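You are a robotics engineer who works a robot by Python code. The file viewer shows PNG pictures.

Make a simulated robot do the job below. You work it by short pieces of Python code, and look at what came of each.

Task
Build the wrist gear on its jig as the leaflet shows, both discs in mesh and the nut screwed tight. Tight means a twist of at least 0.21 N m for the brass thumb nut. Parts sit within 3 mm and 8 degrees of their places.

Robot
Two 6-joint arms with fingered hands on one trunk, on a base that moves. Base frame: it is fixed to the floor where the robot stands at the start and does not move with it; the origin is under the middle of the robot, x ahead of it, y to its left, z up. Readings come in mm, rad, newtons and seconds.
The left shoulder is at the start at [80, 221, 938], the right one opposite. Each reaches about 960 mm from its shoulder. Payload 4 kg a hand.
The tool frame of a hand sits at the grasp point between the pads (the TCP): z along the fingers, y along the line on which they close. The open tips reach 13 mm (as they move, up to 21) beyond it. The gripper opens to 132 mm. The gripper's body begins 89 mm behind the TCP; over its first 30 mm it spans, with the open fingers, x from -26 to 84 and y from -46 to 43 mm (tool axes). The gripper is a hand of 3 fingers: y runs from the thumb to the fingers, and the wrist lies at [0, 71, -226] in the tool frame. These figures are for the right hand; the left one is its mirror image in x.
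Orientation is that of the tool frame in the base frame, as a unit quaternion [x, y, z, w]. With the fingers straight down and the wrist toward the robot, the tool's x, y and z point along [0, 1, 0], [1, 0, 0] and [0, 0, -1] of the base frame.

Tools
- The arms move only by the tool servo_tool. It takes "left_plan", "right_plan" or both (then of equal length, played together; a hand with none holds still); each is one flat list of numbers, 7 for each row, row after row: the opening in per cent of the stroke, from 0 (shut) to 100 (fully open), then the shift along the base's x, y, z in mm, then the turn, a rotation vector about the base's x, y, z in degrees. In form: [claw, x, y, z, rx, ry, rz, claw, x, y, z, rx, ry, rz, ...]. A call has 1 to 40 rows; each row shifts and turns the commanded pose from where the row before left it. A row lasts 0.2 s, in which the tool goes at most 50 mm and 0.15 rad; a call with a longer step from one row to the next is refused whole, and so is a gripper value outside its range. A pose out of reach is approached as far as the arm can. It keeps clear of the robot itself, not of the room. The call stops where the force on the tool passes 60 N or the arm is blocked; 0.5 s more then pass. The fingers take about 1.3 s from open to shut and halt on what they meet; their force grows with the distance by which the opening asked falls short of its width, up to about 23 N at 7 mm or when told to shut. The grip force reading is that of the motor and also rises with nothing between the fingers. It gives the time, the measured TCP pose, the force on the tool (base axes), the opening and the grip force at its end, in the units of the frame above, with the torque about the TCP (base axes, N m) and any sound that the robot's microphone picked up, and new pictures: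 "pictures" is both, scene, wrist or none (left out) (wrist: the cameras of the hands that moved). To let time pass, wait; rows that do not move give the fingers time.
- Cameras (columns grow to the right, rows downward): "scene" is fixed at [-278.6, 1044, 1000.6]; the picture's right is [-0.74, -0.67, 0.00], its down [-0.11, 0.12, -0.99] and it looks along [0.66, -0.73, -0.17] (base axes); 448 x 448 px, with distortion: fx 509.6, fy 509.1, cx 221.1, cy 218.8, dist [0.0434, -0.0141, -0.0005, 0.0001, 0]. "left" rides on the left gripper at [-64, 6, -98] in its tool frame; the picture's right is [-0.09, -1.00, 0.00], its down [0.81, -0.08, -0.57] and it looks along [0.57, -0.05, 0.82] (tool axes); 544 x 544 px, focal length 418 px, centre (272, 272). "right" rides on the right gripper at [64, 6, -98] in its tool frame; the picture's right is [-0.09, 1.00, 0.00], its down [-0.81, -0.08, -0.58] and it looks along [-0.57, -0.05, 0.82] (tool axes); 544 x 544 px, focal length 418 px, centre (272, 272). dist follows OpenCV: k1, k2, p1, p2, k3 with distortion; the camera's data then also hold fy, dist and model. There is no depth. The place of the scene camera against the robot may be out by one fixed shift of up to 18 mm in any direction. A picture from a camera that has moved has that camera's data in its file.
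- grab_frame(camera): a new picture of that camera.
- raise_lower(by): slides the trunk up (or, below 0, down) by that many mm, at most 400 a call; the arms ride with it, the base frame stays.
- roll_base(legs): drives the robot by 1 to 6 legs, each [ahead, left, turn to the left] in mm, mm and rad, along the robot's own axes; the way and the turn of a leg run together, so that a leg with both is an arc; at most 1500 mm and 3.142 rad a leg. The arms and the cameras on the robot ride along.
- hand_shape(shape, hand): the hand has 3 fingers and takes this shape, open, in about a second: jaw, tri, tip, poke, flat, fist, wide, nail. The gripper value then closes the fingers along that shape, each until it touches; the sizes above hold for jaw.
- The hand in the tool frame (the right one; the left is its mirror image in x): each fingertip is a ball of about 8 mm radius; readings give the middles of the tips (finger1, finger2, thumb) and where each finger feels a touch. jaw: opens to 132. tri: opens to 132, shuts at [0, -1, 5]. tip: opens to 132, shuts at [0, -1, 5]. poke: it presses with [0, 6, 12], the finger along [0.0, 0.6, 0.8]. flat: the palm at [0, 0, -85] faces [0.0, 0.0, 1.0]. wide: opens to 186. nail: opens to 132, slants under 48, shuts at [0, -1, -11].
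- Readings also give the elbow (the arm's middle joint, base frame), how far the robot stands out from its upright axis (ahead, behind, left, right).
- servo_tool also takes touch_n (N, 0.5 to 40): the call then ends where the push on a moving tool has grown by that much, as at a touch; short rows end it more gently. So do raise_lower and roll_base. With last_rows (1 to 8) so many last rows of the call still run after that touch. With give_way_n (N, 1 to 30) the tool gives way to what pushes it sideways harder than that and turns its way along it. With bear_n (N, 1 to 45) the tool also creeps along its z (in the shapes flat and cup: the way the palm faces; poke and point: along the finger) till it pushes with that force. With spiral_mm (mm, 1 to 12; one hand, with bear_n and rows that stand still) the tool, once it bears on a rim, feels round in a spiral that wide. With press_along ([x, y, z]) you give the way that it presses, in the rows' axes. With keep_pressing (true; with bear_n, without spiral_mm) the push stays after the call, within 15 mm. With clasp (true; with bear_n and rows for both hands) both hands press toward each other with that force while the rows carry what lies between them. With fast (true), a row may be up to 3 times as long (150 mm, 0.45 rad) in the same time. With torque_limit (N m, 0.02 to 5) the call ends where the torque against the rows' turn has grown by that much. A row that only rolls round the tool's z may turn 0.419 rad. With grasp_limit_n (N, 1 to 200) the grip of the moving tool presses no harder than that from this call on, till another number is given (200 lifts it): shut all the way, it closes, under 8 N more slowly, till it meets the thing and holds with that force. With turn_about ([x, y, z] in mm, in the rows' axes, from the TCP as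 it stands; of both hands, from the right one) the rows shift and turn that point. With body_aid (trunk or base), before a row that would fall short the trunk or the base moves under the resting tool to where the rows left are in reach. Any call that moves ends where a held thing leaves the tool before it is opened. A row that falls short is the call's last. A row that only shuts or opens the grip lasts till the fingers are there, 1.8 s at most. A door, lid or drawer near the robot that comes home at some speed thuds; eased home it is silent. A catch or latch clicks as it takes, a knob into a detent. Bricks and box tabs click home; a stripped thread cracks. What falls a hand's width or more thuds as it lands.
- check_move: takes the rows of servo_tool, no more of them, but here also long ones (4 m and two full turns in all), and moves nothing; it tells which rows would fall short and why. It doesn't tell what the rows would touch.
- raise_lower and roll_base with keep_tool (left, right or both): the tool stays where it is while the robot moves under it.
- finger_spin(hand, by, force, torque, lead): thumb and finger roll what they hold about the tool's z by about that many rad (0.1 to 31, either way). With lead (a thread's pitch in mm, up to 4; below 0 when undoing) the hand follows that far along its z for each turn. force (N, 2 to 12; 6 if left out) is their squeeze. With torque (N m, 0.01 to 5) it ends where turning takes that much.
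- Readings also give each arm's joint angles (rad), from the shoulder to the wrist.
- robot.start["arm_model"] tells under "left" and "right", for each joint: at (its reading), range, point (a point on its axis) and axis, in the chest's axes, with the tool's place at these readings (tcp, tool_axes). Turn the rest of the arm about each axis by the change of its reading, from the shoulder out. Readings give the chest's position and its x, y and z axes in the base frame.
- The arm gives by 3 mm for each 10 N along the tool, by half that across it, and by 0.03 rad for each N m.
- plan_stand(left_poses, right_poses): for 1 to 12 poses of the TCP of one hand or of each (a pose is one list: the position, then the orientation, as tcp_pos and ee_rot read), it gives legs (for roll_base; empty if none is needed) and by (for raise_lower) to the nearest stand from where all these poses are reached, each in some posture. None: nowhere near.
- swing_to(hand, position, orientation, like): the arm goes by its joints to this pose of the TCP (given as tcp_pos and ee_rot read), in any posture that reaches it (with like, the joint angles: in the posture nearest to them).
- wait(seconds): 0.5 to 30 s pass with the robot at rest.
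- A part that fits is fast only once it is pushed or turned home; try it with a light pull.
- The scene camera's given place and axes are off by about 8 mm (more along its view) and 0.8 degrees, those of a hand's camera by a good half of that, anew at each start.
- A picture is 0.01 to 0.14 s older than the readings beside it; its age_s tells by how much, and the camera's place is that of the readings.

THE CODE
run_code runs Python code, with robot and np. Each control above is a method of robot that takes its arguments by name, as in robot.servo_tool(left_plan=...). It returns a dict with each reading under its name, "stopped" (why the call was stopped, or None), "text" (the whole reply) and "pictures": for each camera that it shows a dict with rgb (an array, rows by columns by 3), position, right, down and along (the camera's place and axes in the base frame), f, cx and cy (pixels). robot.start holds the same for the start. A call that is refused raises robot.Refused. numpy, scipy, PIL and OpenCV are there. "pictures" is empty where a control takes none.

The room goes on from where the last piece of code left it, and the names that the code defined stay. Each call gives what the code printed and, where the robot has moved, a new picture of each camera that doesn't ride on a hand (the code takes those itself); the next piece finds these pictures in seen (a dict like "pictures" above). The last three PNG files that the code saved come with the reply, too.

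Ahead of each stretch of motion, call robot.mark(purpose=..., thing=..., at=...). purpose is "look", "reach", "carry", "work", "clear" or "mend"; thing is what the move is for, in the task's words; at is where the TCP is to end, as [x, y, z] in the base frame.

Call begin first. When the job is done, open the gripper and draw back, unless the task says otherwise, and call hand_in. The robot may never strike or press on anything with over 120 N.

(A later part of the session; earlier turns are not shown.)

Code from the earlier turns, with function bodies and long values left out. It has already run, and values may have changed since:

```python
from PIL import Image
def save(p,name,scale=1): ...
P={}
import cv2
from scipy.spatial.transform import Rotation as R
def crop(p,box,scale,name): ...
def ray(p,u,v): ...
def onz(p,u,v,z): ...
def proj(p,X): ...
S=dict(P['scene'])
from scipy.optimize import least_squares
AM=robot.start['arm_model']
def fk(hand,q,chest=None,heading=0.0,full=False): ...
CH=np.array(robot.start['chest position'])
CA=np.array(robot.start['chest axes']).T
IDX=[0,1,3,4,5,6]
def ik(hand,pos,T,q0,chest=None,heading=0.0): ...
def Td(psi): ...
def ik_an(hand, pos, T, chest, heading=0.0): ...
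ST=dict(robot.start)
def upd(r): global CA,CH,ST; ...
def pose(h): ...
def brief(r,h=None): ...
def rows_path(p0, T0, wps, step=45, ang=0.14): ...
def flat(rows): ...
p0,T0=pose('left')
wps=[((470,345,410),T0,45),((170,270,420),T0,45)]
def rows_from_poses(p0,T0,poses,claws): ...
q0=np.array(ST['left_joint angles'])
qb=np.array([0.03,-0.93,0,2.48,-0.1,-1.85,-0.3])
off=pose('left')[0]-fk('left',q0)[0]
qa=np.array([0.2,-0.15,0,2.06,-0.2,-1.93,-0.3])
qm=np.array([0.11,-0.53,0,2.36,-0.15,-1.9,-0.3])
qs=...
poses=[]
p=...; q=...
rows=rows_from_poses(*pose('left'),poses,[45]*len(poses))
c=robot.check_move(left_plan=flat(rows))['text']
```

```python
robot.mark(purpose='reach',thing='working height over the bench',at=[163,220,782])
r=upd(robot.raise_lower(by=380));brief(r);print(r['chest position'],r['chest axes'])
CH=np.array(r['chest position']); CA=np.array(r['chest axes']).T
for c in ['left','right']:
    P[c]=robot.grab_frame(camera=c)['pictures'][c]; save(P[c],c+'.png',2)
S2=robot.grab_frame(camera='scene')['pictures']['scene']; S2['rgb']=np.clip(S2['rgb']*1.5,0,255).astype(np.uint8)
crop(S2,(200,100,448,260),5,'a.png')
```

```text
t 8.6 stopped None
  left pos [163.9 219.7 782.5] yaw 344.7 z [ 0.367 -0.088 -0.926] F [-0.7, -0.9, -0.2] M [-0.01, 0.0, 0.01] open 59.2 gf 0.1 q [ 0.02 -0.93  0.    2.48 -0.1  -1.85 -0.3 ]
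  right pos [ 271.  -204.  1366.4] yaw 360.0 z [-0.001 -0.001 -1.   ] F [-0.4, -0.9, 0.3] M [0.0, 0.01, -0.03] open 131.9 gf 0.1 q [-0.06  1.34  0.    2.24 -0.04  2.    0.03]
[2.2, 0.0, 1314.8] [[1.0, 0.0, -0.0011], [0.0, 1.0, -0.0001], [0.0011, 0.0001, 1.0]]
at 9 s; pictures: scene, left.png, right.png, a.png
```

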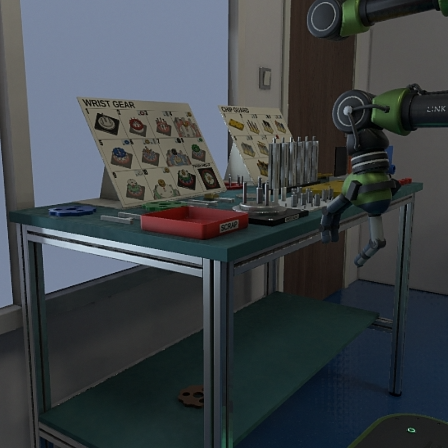

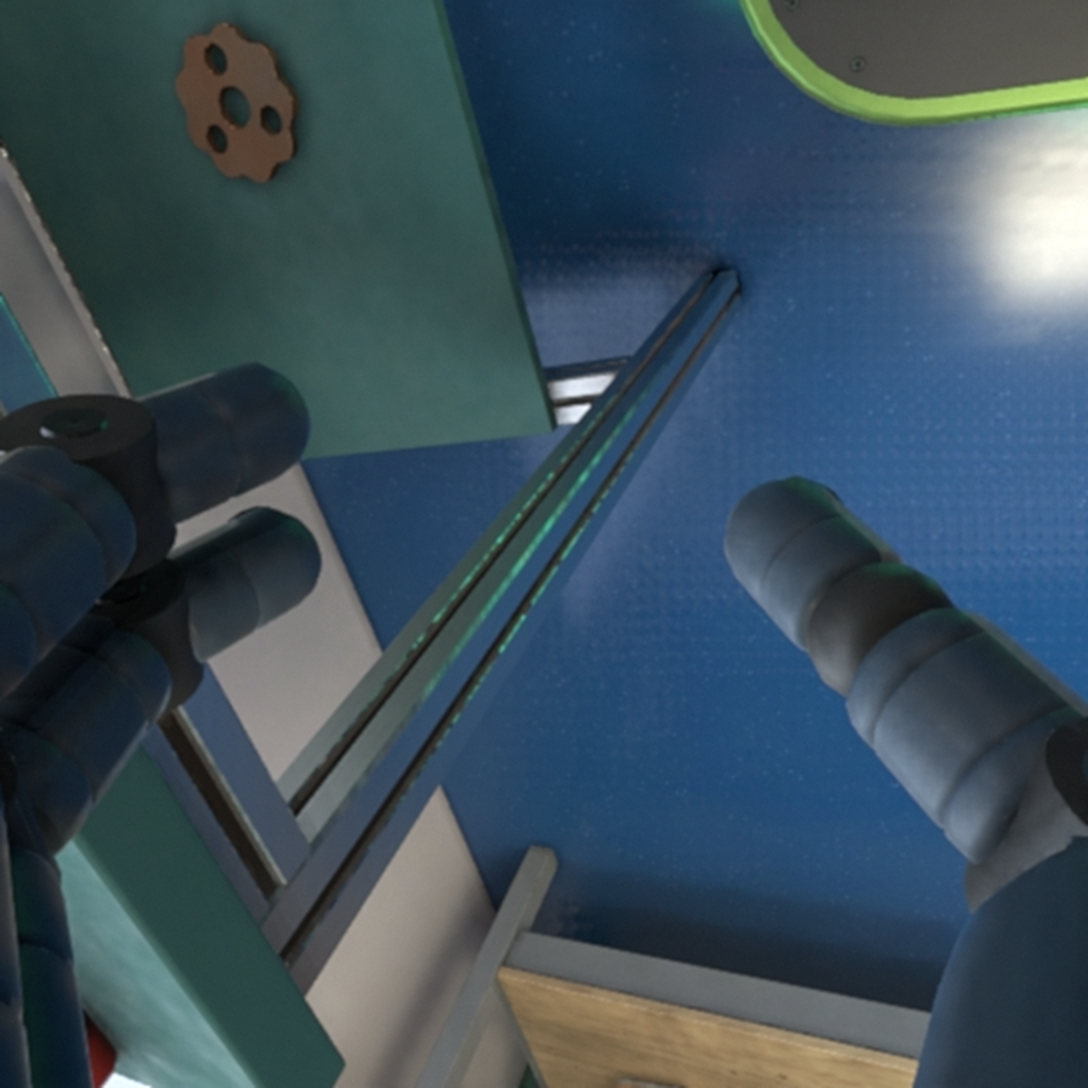

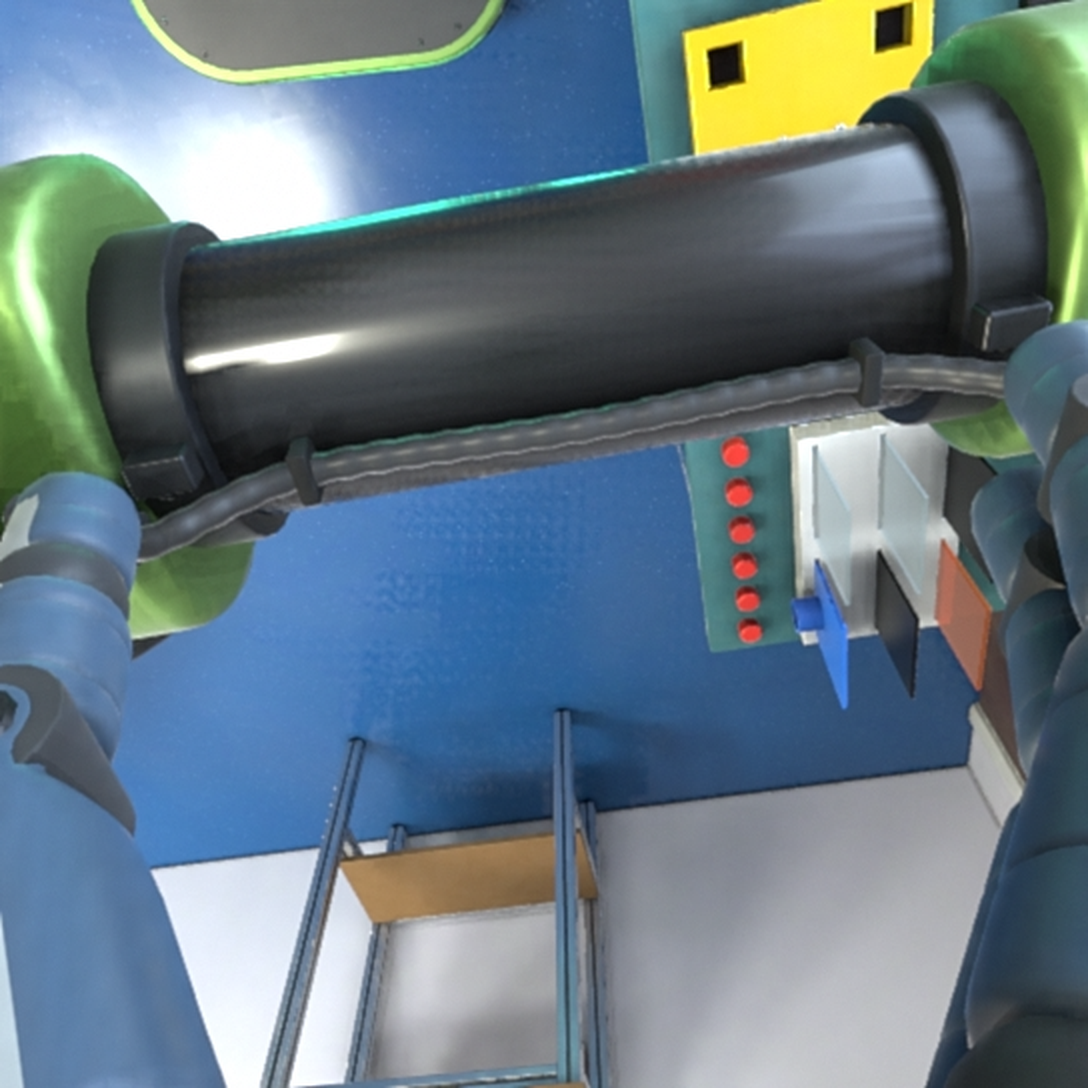

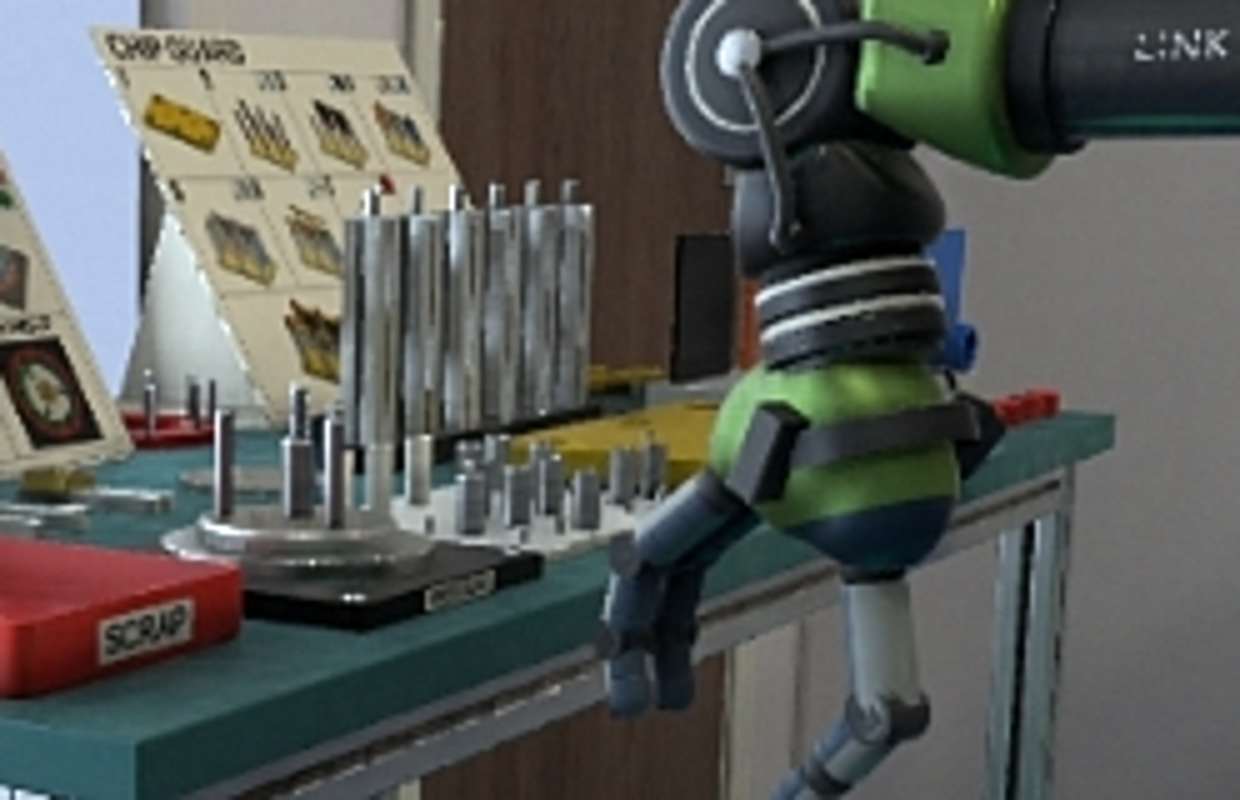

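```python
def hand_pts(hand,p,T,op=132):
    s=1 if hand=='right' else -1
    h=op/2+9
    L=[((12,h,5),10),((-12,h,5),10),((0,-h,4),10),((0,h+5,-35),22),((0,-h,-35),14),((0,40,-80),28),((0,-35,-80),20),((0,0,-125),48),((64*s,6,-104),25),((-55*s,6,-115),22),((0,26,-172),42),((0,71,-226),52)]
    return np.array([p+T@np.array(a,float) for a,_ in L]),np.array([b for _,b in L],float)
th=np.radians(6.5);BU=np.array([np.cos(th),np.sin(th),0]);BV=np.array([-np.sin(th),np.cos(th),0]);BO=np.array([260,432,0.])
def boxd(X,lo,hi):
    d=np.maximum(np.maximum(np.array(lo)-X,X-np.array(hi)),0);return np.linalg.norm(d,axis=1)
def clear(hand,q,op=132):
    p,T,pts,_=fk(hand,q,full=True)
    X,r_=hand_pts(hand,p,T,op)
    X=np.r_[X,[pts[3]],[pts[3]*.5+pts[5]*.5]];r_=np.r_[r_,65,50]
    B=np.stack([(X-BO)@BU,(X-BO)@BV,X[:,2]],1)
    d1=boxd(B,(0,-1300,740),(650,0,820))-r_
    d2=boxd(B,(35,-600,740),(300,0,905))-r_
    return min(d1.min(),d2.min())
Tl=R.from_euler('y',-25,degrees=True).as_matrix()@Td(270)
cam=np.array([440,70,1110.]); pl=cam-Tl@np.array([-64,6,-98.])
q0=np.array(ST['left_joint angles'])
ql,e=ik('left',pl,Tl,[0,0,0,2,0.7,-1.3,-1.5]);print(pl,ql.round(2),e,Tl@[0.57,-0.05,0.82])
qm=np.array([0.1,-0.5,0,2.52,ql[4]*0.9,-1.8,-0.9]); qn=np.array([0.0,0.0,0,2.45,ql[4],-1.7,-1.2])
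def jpath(ws,n):
    out=[]
    for a,b in zip(ws[:-1],ws[1:]): out+=[a+(b-a)*s for s in np.linspace(0,1,n+1)[1:]]
    return out
for q in jpath([q0,qm,qn,ql],4):
    p,T,pts,_=fk('left',q,full=True);print(q.round(2),p.round(),pts[5].round(),round(clear('left',q,70)))
```

```text
[ 539.42028802   76.         1048.22940562] [-0.55  0.33  0.    2.15 -1.07 -2.01 -1.66] 41.75680830609288 [ 0.86314241  0.05       -0.50227998]
[ 0.04 -0.82  0.    2.49 -0.32 -1.84 -0.45] [219. 261. 799.] [ 175.  224. 1029.] 9
[ 0.06 -0.72  0.    2.5  -0.53 -1.83 -0.6 ] [266. 305. 829.] [ 205.  228. 1044.] -6
[ 0.08 -0.61  0.    2.51 -0.75 -1.81 -0.75] [304. 349. 868.] [ 232.  233. 1062.] -20
[ 0.1  -0.5   0.    2.52 -0.97 -1.8  -0.9 ] [329. 391. 917.] [ 257.  238. 1082.] -6
[ 0.08 -0.38  0.    2.5  -0.99 -1.78 -0.98] [380. 390. 947.] [ 288.  236. 1101.] 24
[ 0.05 -0.25  0.    2.49 -1.02 -1.75 -1.05] [427. 386. 983.] [ 316.  232. 1124.] 59
[ 0.02 -0.12  0.    2.47 -1.05 -1.72 -1.12] [ 470.  381. 1023.] [ 342.  227. 1150.] 96
[ 0.    0.    0.    2.45 -1.07 -1.7  -1.2 ] [ 507.  374. 1069.] [ 365.  220. 1180.] 123
[-0.14  0.08  0.    2.38 -1.07 -1.78 -1.32] [ 537.  308. 1055.] [ 391.  177. 1187.] 110
[-0.27  0.17  0.    2.3  -1.07 -1.85 -1.43] [ 556.  236. 1045.] [ 409.  128. 1196.] 88
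[-0.41  0.25  0.    2.23 -1.07 -1.93 -1.55] [ 560.  160. 1039.] [ 419.   72. 1207.] 73
[-0.55  0.33  0.    2.15 -1.07 -2.01 -1.66] [ 549.   83. 1037.] [ 418.   13. 1221.] 67
at 9 s; pictures: none, as the robot has not moved
```

```python
from scipy.optimize import minimize
CAM={}
for h in ['left','right']:
    p,T=pose(h); c=P[h]
    CAM[h]=dict(t=T.T@(c['position']-p),M=T.T@np.array([c['right'],c['down'],c['along']]).T)
    print(CAM[h]['t'].round(1),CAM[h]['M'].T.round(3))
def camof(h,p,T):
    M=T@CAM[h]['M']; return dict(position=p+T@CAM[h]['t'],right=M[:,0],down=M[:,1],along=M[:,2],f=418.4,cx=272.,cy=272.)
def lookpose(h,cpos,target,q0,wq=3.0,wp=1.0):
    rg=np.array(AM[h]['range'])[IDX]; lo=rg[:,0]+0.12; hi=rg[:,1]-0.12
    def f(x):
        q=np.zeros(7);q[IDX]=x;c=camof(h,*fk(h,q)); d=np.array(target)-c['position'];d/=np.linalg.norm(d)
        return np.r_[wp*(c['position']-cpos),600*(c['along']-d),wq*(x-np.array(q0)[IDX])]
    s=least_squares(f,np.clip(np.array(q0)[IDX],lo+.01,hi-.01),bounds=(lo,hi));q=np.zeros(7);q[IDX]=s.x;return q
for seed in ([0,0,0,2,-1,-1.3,-1.5],[0,0,0,2,0,-1.3,-2.3],[0,0,0,2,0,-1.3,-1.],[0,0,0,2,0,-1,0]):
    ql=lookpose('left',np.array([440,90,1100.]),[850,40,920],seed);p,T=fk('left',ql);c=camof('left',p,T)
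    print(ql.round(2),p.round(),c['position'].round(),c['along'].round(2),c['down'].round(2),T[:,2].round(2),T[:,1].round(2),clear('left',ql))
```

```text
[-63.8   5.6 -98.2] [[-0.094 -0.996 -0.003]
 [ 0.815 -0.075 -0.575]
 [ 0.572 -0.057  0.818]]
[ 62.3   6.9 -98.8] [[-0.092  0.996  0.001]
 [-0.815 -0.075 -0.575]
 [-0.573 -0.054  0.818]]
[-0.6   0.32  0.    2.17 -1.14 -1.89 -1.88] [ 545.   77. 1049.] [ 440.   90. 1100.] [ 0.91 -0.11 -0.4 ] [ 0.36 -0.27  0.89] [ 0.54  0.06 -0.84] [-0.28 -0.93 -0.25] 72.42860887793026
[-0.6   0.32  0.    2.17 -1.14 -1.89 -1.88] [ 545.   77. 1049.] [ 440.   90. 1100.] [ 0.91 -0.11 -0.4 ] [ 0.36 -0.27  0.89] [ 0.54  0.06 -0.84] [-0.28 -0.93 -0.25] 72.41123005386612
[ 0.03  0.06  0.    2.31  0.68 -1.89 -0.18] [ 547.   73. 1055.] [ 440.   90. 1100.] [ 0.91 -0.11 -0.4 ] [ 0.02  0.97 -0.23] [ 0.74 -0.65 -0.19] [0.36 0.14 0.92] 69.71198925423676
[ 0.05 -0.11  0.    2.28  0.93 -1.5   0.02] [ 548.   74. 1056.] [ 440.   90. 1100.] [ 0.91 -0.11 -0.4 ] [-0.18  0.77 -0.62] [ 0.85 -0.53  0.03] [0.33 0.58 0.74] 80.36844749365423
at 9 s; pictures: none, as the robot has not moved
```

```python
ql=lookpose('left',np.array([440,110,1100.]),[850,40,915],[0,0,0,2,-1,-1.3,-1.5])
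qm=np.array([0.1,-0.76,0,2.52,-1.05,-1.85,-0.9]); qn=np.array([0.0,-0.3,0,2.5,-1.25,-1.85,-1.4])
from scipy.interpolate import CubicSpline, PchipInterpolator
def jspline(ws,n,ts=None):
    ws=np.array(ws)
    if ts is None: ts=np.r_[0,np.cumsum(np.linalg.norm(np.diff(ws,axis=0)*[2,2,0,2,1,1,0.7],axis=1))]
    f=PchipInterpolator(ts,ws,axis=0); return list(f(np.linspace(0,ts[-1],n+1)[1:]))
def rows_joint(h,ws,claw,step=46,ang=0.135):
    # dense joint spline resampled into equal servo rows
    qs=jspline(ws,200); p0,T0=pose(h); pf,Tf=fk(h,ws[0]); off=p0-pf; dR=R.from_matrix(T0@Tf.T).as_rotvec()
    ps=[(p0,T0)]
    for i,q in enumerate(qs):
        p,T=fk(h,q); s=1-(i+1)/len(qs); ps.append((p+off*s,R.from_rotvec(dR*s).as_matrix()@T))
    c=np.r_[0,np.cumsum([max(np.linalg.norm(b[0]-a[0])/step,R.from_matrix(b[1]@a[1].T).magnitude()/ang) for a,b in zip(ps[:-1],ps[1:])])]
    n=int(np.ceil(c[-1])); ii=[int(np.argmin(abs(c-c[-1]*k/n))) for k in range(1,n+1)]
    cl=claw if callable(claw) else (lambda s:claw)
    return rows_from_poses(p0,T0,[ps[i] for i in ii],[cl((k+1)/n) for k in range(n)]),[qs[i-1] for i in ii]
rows,qs=rows_joint('left',[q0,qm,qn,ql],lambda s:45 if s<0.6 else 100)
for q in qs:
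    p,T,pts,_=fk('left',q,full=True);print(q.round(2),p.round(),pts[5].round(),round(clear('left',q,70)))
print(len(rows),robot.check_move(left_plan=flat(rows))['text'])
```

```text
[ 0.04 -0.93  0.    2.49 -0.24 -1.85 -0.36] [164. 248. 785.] [ 145.  223. 1020.] 63
[ 0.05 -0.92  0.    2.5  -0.37 -1.85 -0.43] [166. 275. 792.] [ 147.  224. 1022.] 59
[ 0.07 -0.9   0.    2.5  -0.52 -1.85 -0.51] [169. 304. 803.] [ 152.  225. 1025.] 52
[ 0.08 -0.88  0.    2.51 -0.66 -1.85 -0.58] [174. 330. 816.] [ 157.  227. 1029.] 45
[ 0.09 -0.86  0.    2.51 -0.79 -1.85 -0.67] [180. 354. 833.] [ 165.  228. 1033.] 40
[ 0.1  -0.82  0.    2.52 -0.93 -1.85 -0.77] [190. 377. 853.] [ 177.  230. 1038.] 39
[ 0.1  -0.75  0.    2.52 -1.06 -1.85 -0.91] [205. 395. 874.] [ 194.  232. 1045.] 41
[ 0.09 -0.64  0.    2.52 -1.14 -1.85 -1.07] [240. 404. 896.] [ 222.  233. 1058.] 11
[ 0.06 -0.53  0.    2.51 -1.2  -1.85 -1.19] [280. 407. 920.] [ 252.  231. 1076.] -10
[ 0.04 -0.42  0.    2.51 -1.23 -1.85 -1.28] [315. 405. 941.] [ 277.  228. 1093.] 4
[ 0.01 -0.31  0.    2.5  -1.25 -1.85 -1.39] [353. 397. 964.] [ 301.  222. 1114.] 27
[-0.04 -0.21  0.    2.49 -1.25 -1.85 -1.49] [390. 381. 984.] [ 324.  211. 1134.] 46
[-0.1  -0.12  0.    2.46 -1.25 -1.85 -1.58] [ 424.  358. 1000.] [ 344.  195. 1151.] 62
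[-0.16 -0.04  0.    2.43 -1.24 -1.85 -1.66] [ 452.  331. 1012.] [ 360.  176. 1165.] 74
[-0.22  0.03  0.    2.4  -1.23 -1.84 -1.73] [ 479.  298. 1023.] [ 374.  153. 1177.] 85
[-0.29  0.1   0.    2.36 -1.21 -1.84 -1.78] [ 501.  262. 1031.] [ 385.  128. 1188.] 93
[-0.37  0.16  0.    2.32 -1.19 -1.84 -1.84] [ 520.  219. 1038.] [ 394.   99. 1198.] 94
[-0.43  0.2   0.    2.29 -1.17 -1.83 -1.88] [ 532.  181. 1043.] [ 398.   74. 1205.] 85
[-0.5   0.25  0.    2.25 -1.14 -1.83 -1.91] [ 540.  139. 1046.] [ 399.   46. 1212.] 79
[-0.57  0.29  0.    2.21 -1.1  -1.83 -1.95] [ 544.   93. 1049.] [ 398.   16. 1218.] 76
20 every row is in reach
left fingertips at the last pose, as now bent (base frame): [[523.0, 65.0, 1028.0], [542.0, 54.0, 1039.0], [558.0, 128.0, 1056.0]]
at 9 s; pictures: scene
```

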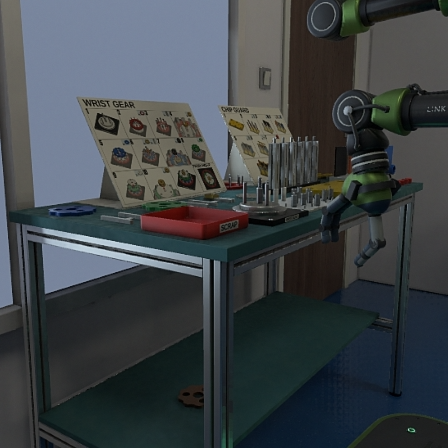

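```python
LOG=[]
def shot(h,name=None,scale=2):
    r=robot.grab_frame(camera=h); c=r['pictures'][h]
    if h!='scene': c['tcp'],c['T']=pose(h); c['hand']=h
    LOG.append(c)
    if name: save(c,name,scale)
    print('shot',len(LOG)-1,h,np.round(c['position'],1),np.round(c['along'],2))
    return c
robot.mark(purpose='look',thing='wrist gear leaflet and parts',at=[544,93,1049])
r=upd(robot.servo_tool(left_plan=flat(rows[:14])));brief(r,'left')
shot('left','a.png')
if not r['stopped']:
    r=upd(robot.servo_tool(left_plan=flat(rows[14:])));brief(r,'left')
    shot('left','b.png')
```

```text
t 12.4 stopped None
  left pos [ 452.2  330.  1009.9] yaw 289.7 z [ 0.508  0.408 -0.759] F [-0.5, 0.1, -0.1] M [0.0, -0.02, 0.04] open 131.6 gf 0.1 q [-0.17 -0.04  0.    2.44 -1.25 -1.85 -1.65]
shot 0 left [ 353.2  278.1 1046.3] [ 0.86  0.44 -0.27]
t 14.3 stopped None
  left pos [ 543.6   90.9 1047.7] yaw 249.2 z [ 0.539  0.063 -0.84 ] F [-0.6, -0.5, 0.6] M [-0.02, 0.0, -0.01] open 131.6 gf 0.0 q [-0.58  0.28  0.    2.22 -1.12 -1.83 -1.95]
shot 1 left [ 439.3  108.3 1098.5] [ 0.9  -0.15 -0.41]
at 14 s; pictures: scene, a.png, b.png
```

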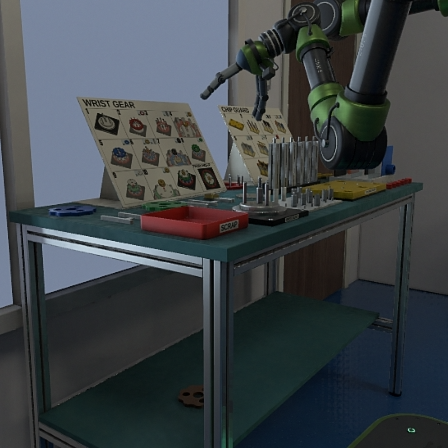

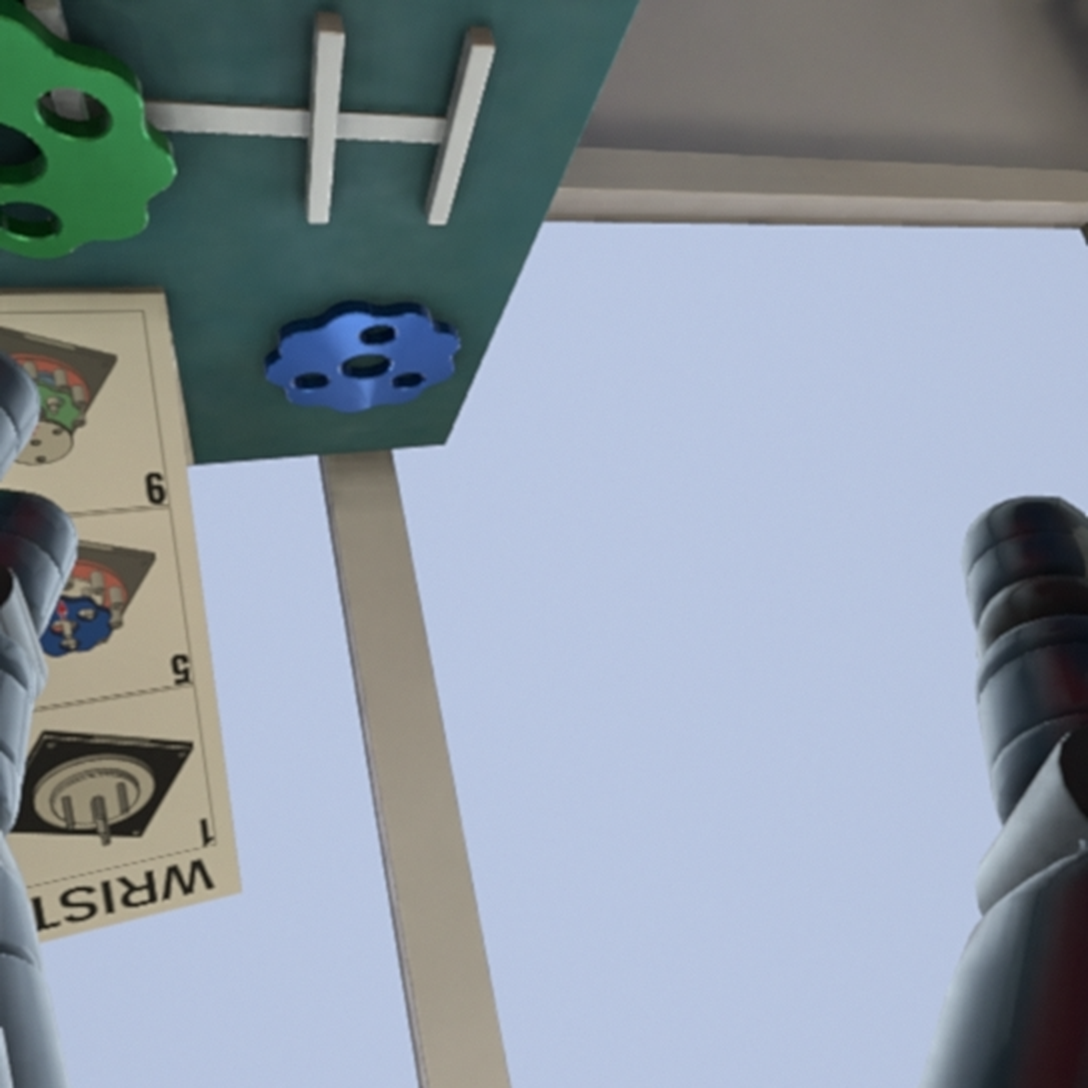

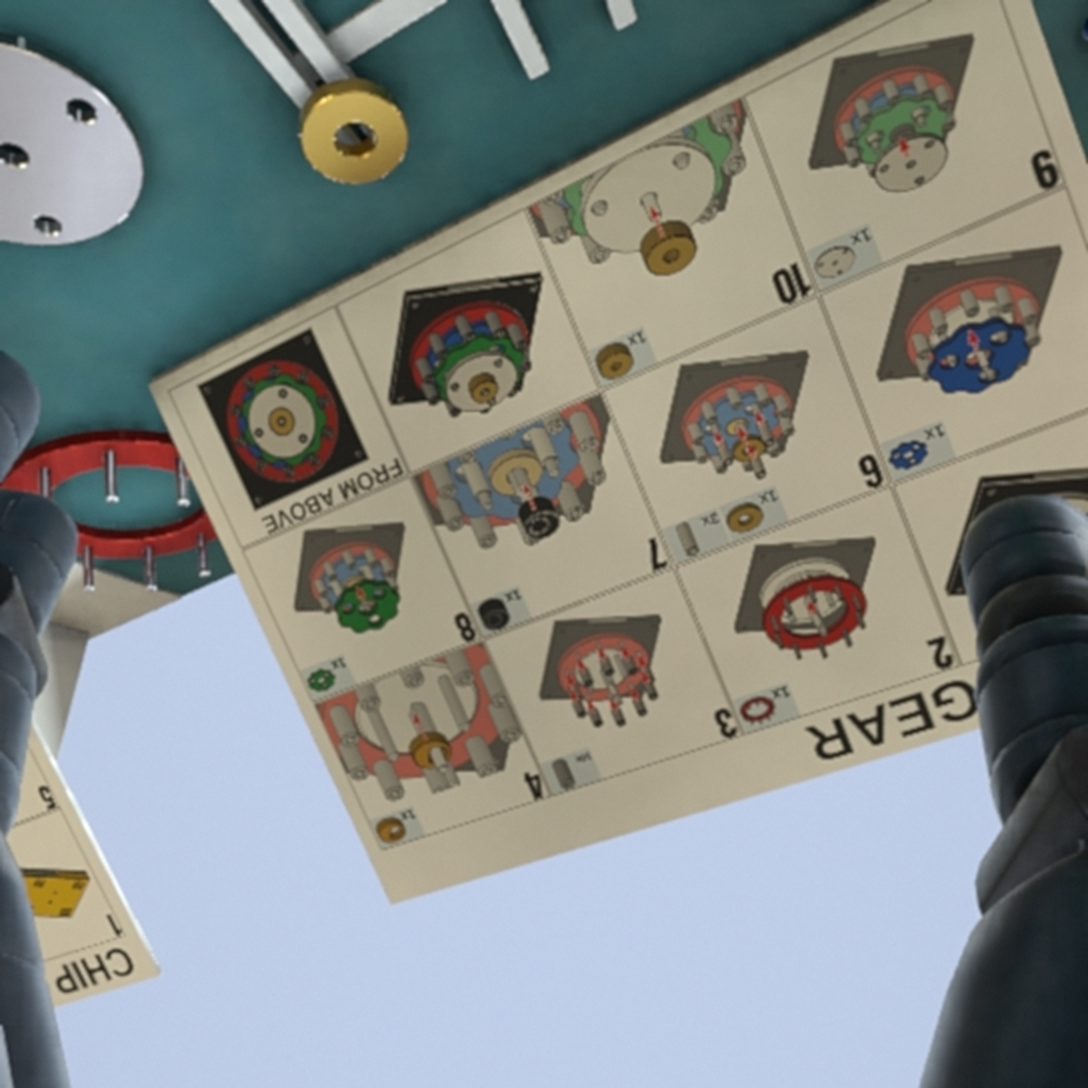

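```python
L1=LOG[1]
fr=np.mean([robot.grab_frame(camera='left')['pictures']['left']['rgb'].astype(float) for i in range(5)],0)
L1['rgb']=fr.round().astype(np.uint8)
src=np.float32([[380,850],[165,390],[963,665],[745,97]])/2
W,H=640,560
dst=np.float32([[4*W,0],[4*W,3*H],[W,0],[W,3*H]])
Hm=cv2.getPerspectiveTransform(src,dst)
big=cv2.warpPerspective(np.clip(fr*1.35,0,255).astype(np.float32),Hm,(4*W,3*H),flags=cv2.INTER_LANCZOS4)
big=np.clip(big+0.8*(big-cv2.GaussianBlur(big,(0,0),5)),0,255).astype(np.uint8)
Image.fromarray(big[:2*H,2*W:]).save('a.png');Image.fromarray(big[H:,:2*W]).save('b.png');Image.fromarray(np.concatenate([big[2*H:,2*W:],big[:H,:2*W]],0)).save('c.png')
```

```text
at 14 s; pictures: a.png, b.png, c.png
```

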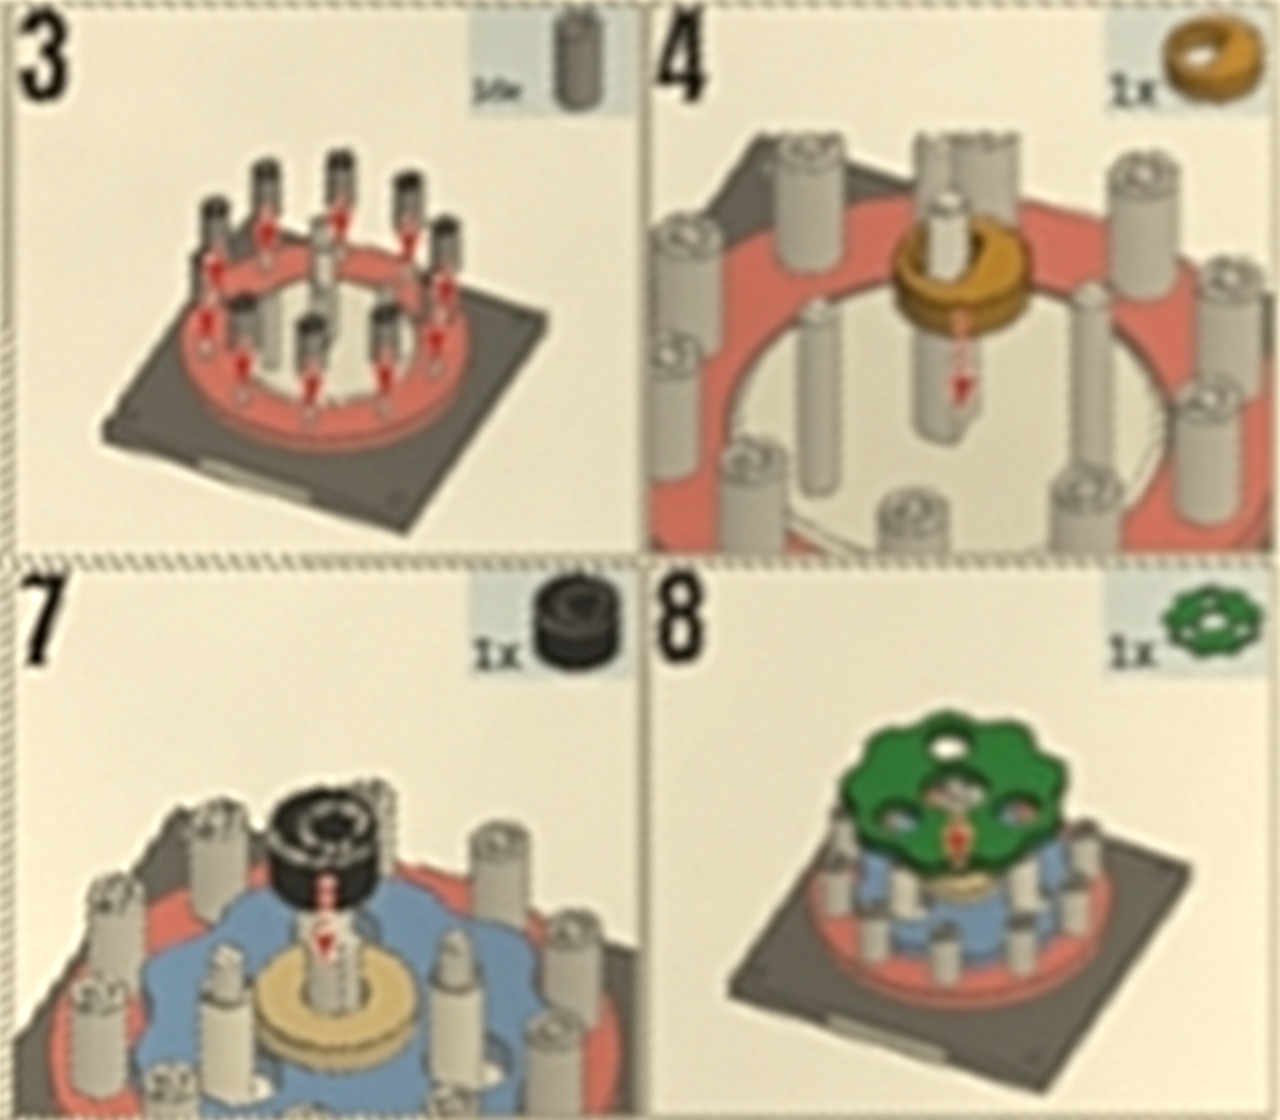

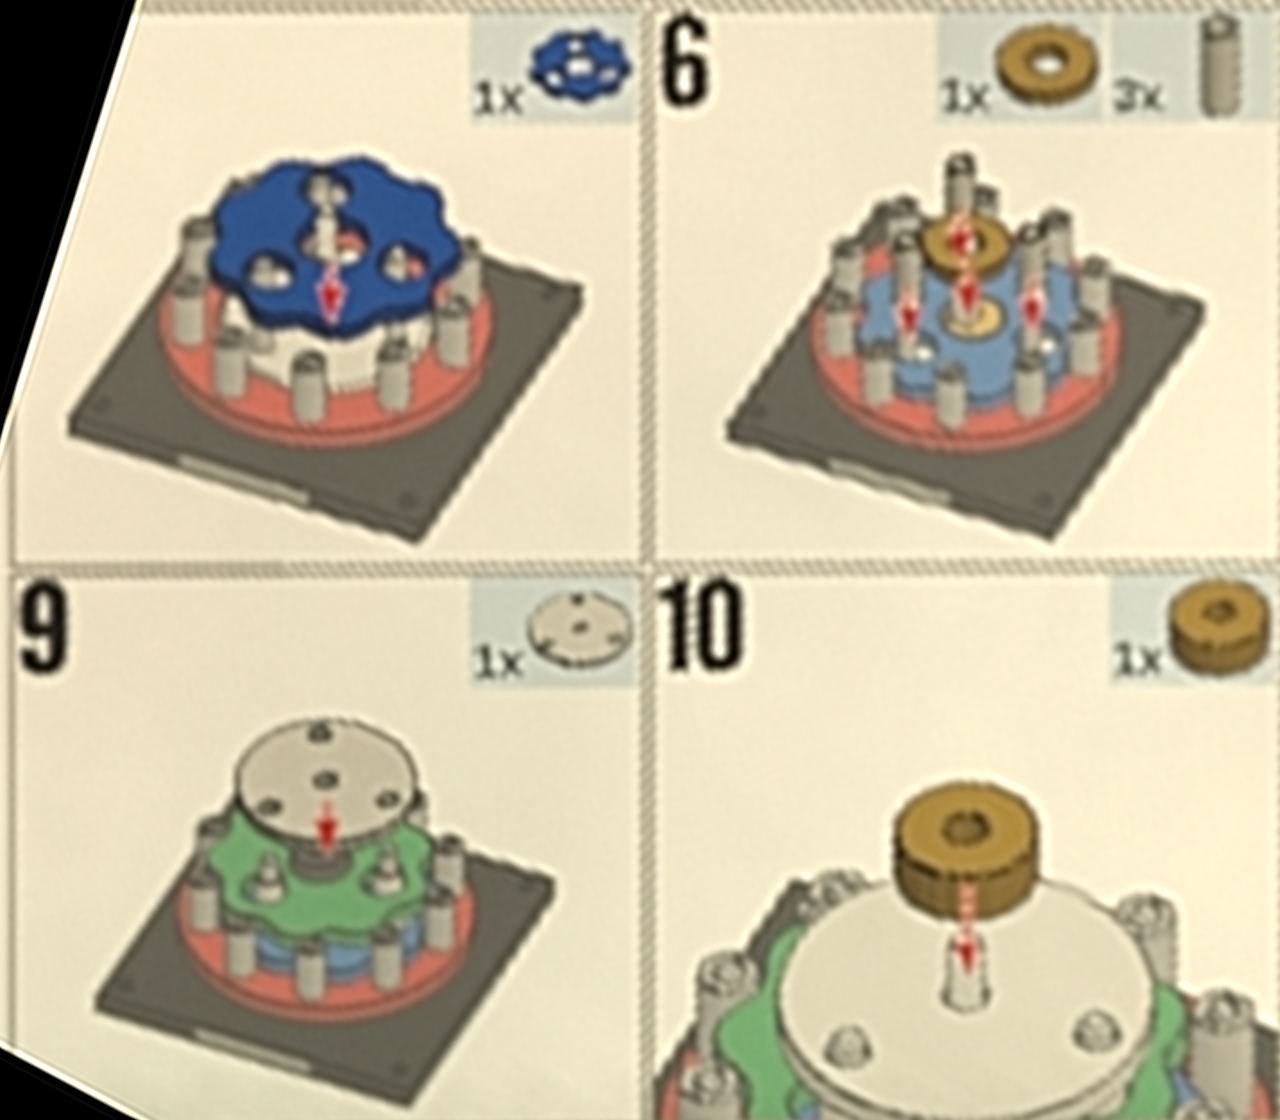

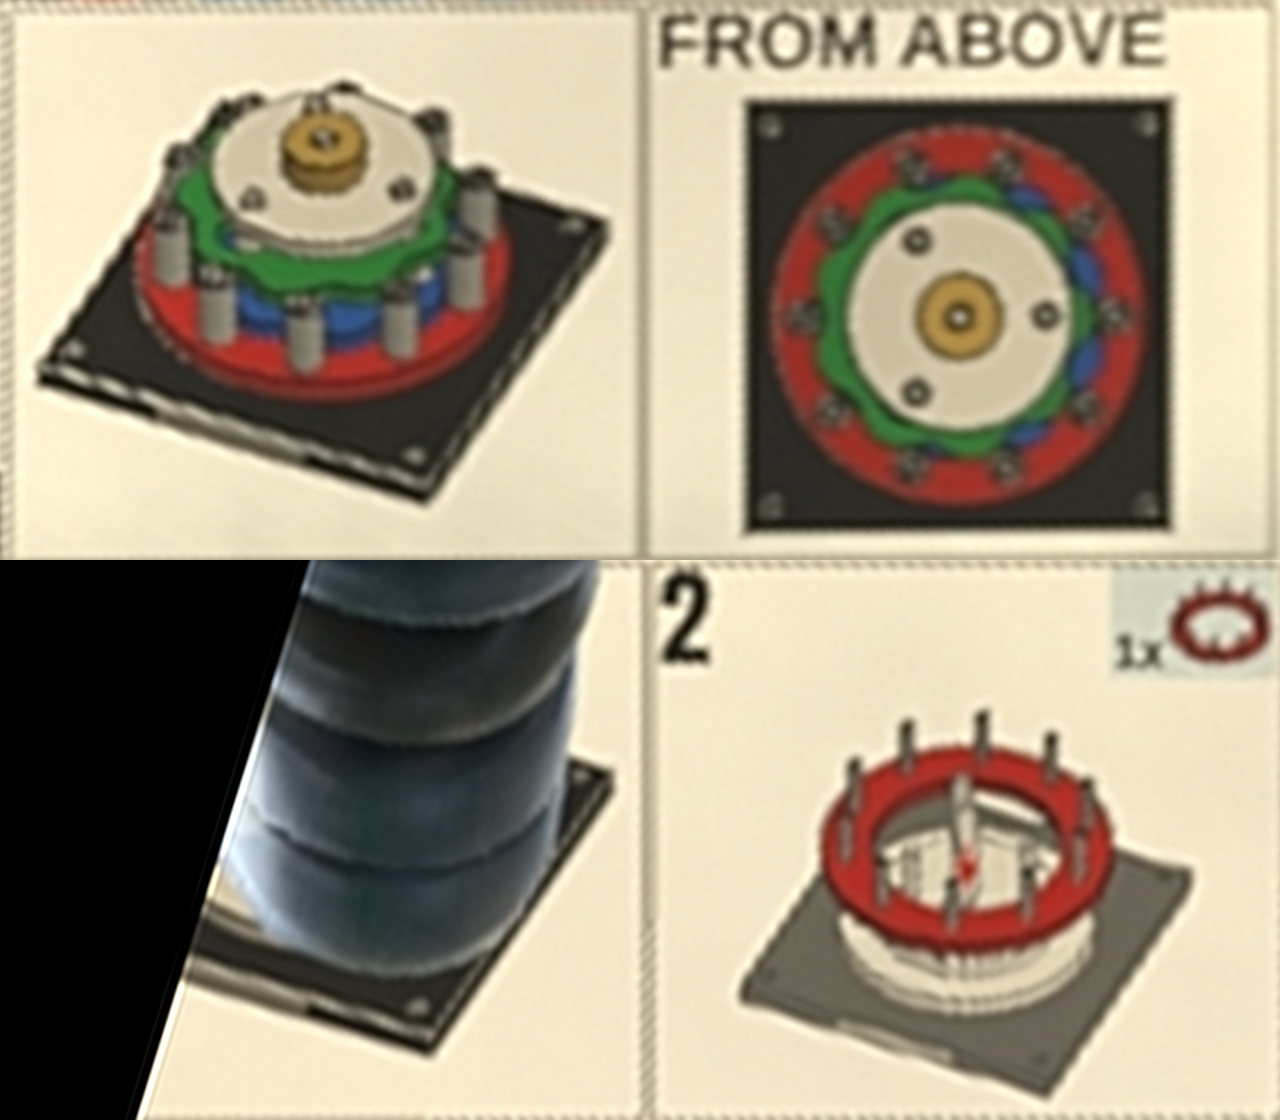

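```python
def tri(obs):
    A=np.zeros((3,3));b=np.zeros(3);rs=[]
    for p,u,v in obs:
        o,d=ray(p,u,v);M=np.eye(3)-np.outer(d,d);A+=M;b+=M@o;rs.append((o,M))
    X=np.linalg.solve(A,b);return X,[round(float(np.linalg.norm(M@(X-o))),1) for o,M in rs]
L0=LOG[0]
print('leafR',tri([(S,680/3,570/3),(L1,75,191)]))
print('leafL',tri([(S,372/3,624/3),(L0,82.5,145)]))
print('leafTL',tri([(S,230/3,291/3),(L0,120.5,446)]))
print('leafTR',tri([(S,565/3,310/3),(L1,196,451)]))
print('chipTL',tri([(S,654/3,317/3),(L1,80,487)]))
print('blue',tri([(S,217/3,628/3),(L0,183,182.5)]))
print('nut',tri([(S,630/3,581/3),(L1,177,68.5)]))
print('9',tri([(L0,77.5,243),(L1,523,85)]))
print('corner',tri([(S,10,212),(L0,223,221.5)]))
for n,(u,v) in dict(ringnear=(125,432),ringfar=(135,560),cover=(12,155)).items(): print(n,onz(L1,u/2,v/2,822).round())
crop(L1,(0,180,140,330),7,'a.png')
```

```text
leafR (array([717.61764635, -97.06091495, 828.9898353 ]), [3.2, 3.2])
leafL (array([689.97700462, 303.0397292 , 818.494122  ]), [5.4, 5.4])
leafTL (array([ 850.18746282,  317.21285745, 1075.7612949 ]), [8.8, 8.8])
leafTR (array([ 863.4613213 ,  -85.20342301, 1076.76717999]), [10.7, 10.7])
chipTL (array([ 857.44758845, -215.5200298 , 1077.08586631]), [8.8, 8.8])
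blue (array([750.4026036 , 403.41548836, 818.91891897]), [6.6, 6.6])
nut (array([643.95010773,  50.28782425, 835.44647537]), [6.4, 6.4])
9 (array([740.11235513, 290.76918043, 881.75622238]), [0.7, 0.7])
corner (array([874.35198377, 490.22288578, 808.94670569]), [7.1, 7.1])
ringnear [ 747. -139.  822.]
ringfar [ 860. -227.  822.]
cover [601. -61. 822.]
at 14 s; pictures: a.png
```

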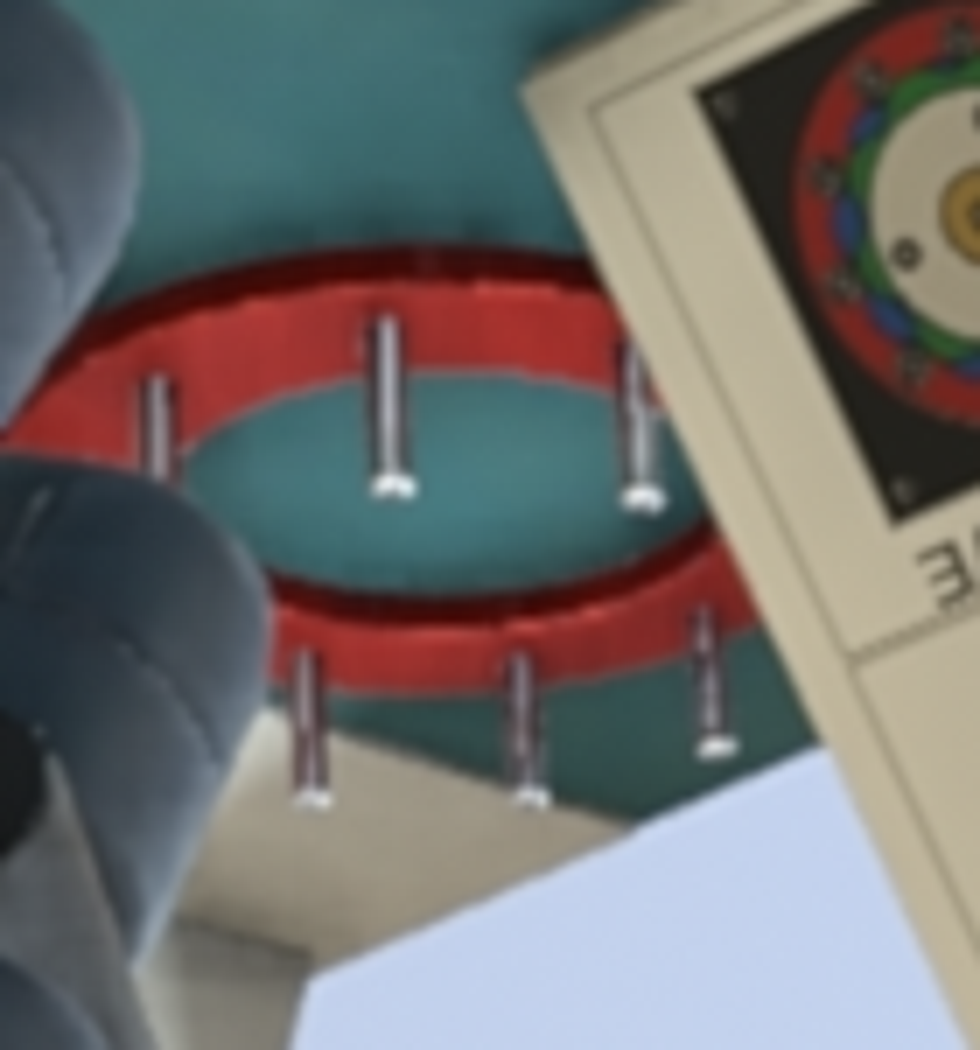

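```python
def show(h,q):
    p,T,pts,_=fk(h,q,full=True);c=camof(h,p,T)
    print(h,q.round(2),'tcp',p.round(),'cam',c['position'].round(),'al',c['along'].round(2),'z',T[:,2].round(2),'yaw %.0f'%(np.degrees(np.arctan2(T[1,1],T[0,1]))%360),'wr',pts[5].round(),'el',pts[3].round(),'clr',round(clear(h,q)))
qL=np.array(ST['left_joint angles']);qR=np.array(ST['right_joint angles'])
for cp in [(410,300,1050),(400,280,1070),(380,260,1060)]:
  for seed in ([0,0,0,2,-0.5,-1.3,-2.3],[0,0,0,2,0,-1.3,-2.8]):
    show('left',lookpose('left',np.array(cp,float),[410,144,850],seed,wq=8))
for cp in [(400,-190,1120),(420,-220,1120)]:
  for seed in ([0,0,0,2,0.5,1.3,2.3],[0,0,0,2,-0.5,1.3,2.3],[0,0,0,2,0.5,1.3,-2.3],[0,0,0,2,-0.5,1.3,-2.3]):
    show('right',lookpose('right',np.array(cp,float),[490,-80,830],seed,wq=8))
```

```text
left [ 0.02 -0.03  0.    2.45 -0.08 -1.89 -2.88] tcp [398. 219. 937.] cam [ 387.  290. 1030.] al [ 0.11 -0.63 -0.77] z [-0.14 -0.12 -0.98] yaw 197 wr [ 362.  227. 1171.] el [108. 221. 939.] clr 6
left [ 0.02 -0.03  0.    2.45 -0.08 -1.89 -2.88] tcp [398. 219. 937.] cam [ 387.  290. 1029.] al [ 0.11 -0.63 -0.77] z [-0.14 -0.12 -0.98] yaw 197 wr [ 362.  227. 1171.] el [108. 221. 939.] clr 6
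left [-0.11 -0.03  0.    2.45 -0.24 -1.89 -2.88] tcp [399. 207. 939.] cam [ 388.  268. 1038.] al [ 0.12 -0.54 -0.83] z [-0.13 -0.02 -0.99] yaw 197 wr [ 361.  190. 1172.] el [109. 217. 939.] clr 10
left [-0.11 -0.03  0.    2.45 -0.24 -1.89 -2.88] tcp [399. 207. 939.] cam [ 388.  268. 1038.] al [ 0.12 -0.54 -0.83] z [-0.13 -0.02 -0.99] yaw 197 wr [ 361.  190. 1172.] el [109. 217. 939.] clr 10
left [-0.2  -0.03  0.    2.45 -0.36 -1.89 -2.88] tcp [396. 198. 940.] cam [ 384.  251. 1044.] al [ 0.12 -0.48 -0.87] z [-0.12  0.06 -0.99] yaw 197 wr [ 356.  164. 1170.] el [107. 215. 939.] clr 14
left [-0.2  -0.03  0.    2.45 -0.36 -1.89 -2.88] tcp [396. 198. 940.] cam [ 384.  252. 1044.] al [ 0.12 -0.48 -0.87] z [-0.12  0.06 -0.99] yaw 197 wr [ 356.  164. 1170.] el [107. 215. 939.] clr 14
right [ 0.39 -0.21  0.    2.45  1.4  -1.88  1.07] tcp [ 438. -147. 1016.] cam [ 402. -191. 1118.] al [ 0.27  0.34 -0.9 ] z [ 0.71  0.48 -0.51] yaw 300 wr [ 312. -317. 1122.] el [  43. -206.  940.] clr 100
right [ 0.38 -0.4   0.    2.23 -2.04  1.89  2.88] tcp [ 408. -116.  926.] cam [ 323. -155.  997.] al [ 0.72  0.29 -0.63] z [ 0.71  0.68 -0.17] yaw 320 wr [ 292. -306. 1004.] el [ -24. -179.  955.] clr -10
right [ 0.4  -0.21  0.    2.45 -1.73  1.89 -2.08] tcp [ 438. -148. 1016.] cam [ 401. -191. 1119.] al [ 0.28  0.35 -0.9 ] z [ 0.71  0.49 -0.5 ] yaw 300 wr [ 312. -318. 1122.] el [  42. -205.  940.] clr 100
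right [ 0.39 -0.21  0.    2.45 -1.74  1.89 -2.08] tcp [ 438. -148. 1016.] cam [ 401. -191. 1119.] al [ 0.28  0.35 -0.9 ] z [ 0.71  0.49 -0.5 ] yaw 300 wr [ 312. -318. 1122.] el [  42. -205.  940.] clr 100
right [ 0.43 -0.21  0.    2.45  1.41 -1.74  1.31] tcp [ 451. -169. 1018.] cam [ 421. -220. 1119.] al [ 0.21  0.43 -0.88] z [ 0.72  0.41 -0.56] yaw 287 wr [ 308. -326. 1121.] el [  42. -204.  940.] clr 105
right [ 0.4  -0.37  0.    2.13 -1.96  1.89  2.88] tcp [ 420. -120.  917.] cam [ 337. -166.  986.] al [ 0.7   0.35 -0.62] z [ 0.71  0.69 -0.12] yaw 318 wr [ 305. -317.  980.] el [ -10. -182.  951.] clr -10
right [ 0.46 -0.15  0.    2.38 -1.64  1.89 -1.95] tcp [ 449. -168. 1019.] cam [ 420. -220. 1120.] al [ 0.21  0.43 -0.88] z [ 0.69  0.51 -0.52] yaw 298 wr [ 326. -344. 1119.] el [  64. -213.  939.] clr 108
right [ 0.46 -0.15  0.    2.38 -1.64  1.89 -1.95] tcp [ 449. -168. 1019.] cam [ 420. -220. 1120.] al [ 0.21  0.43 -0.88] z [ 0.69  0.51 -0.52] yaw 298 wr [ 326. -344. 1119.] el [  64. -213.  939.] clr 108
at 14 s; pictures: none, as the robot has not moved
```

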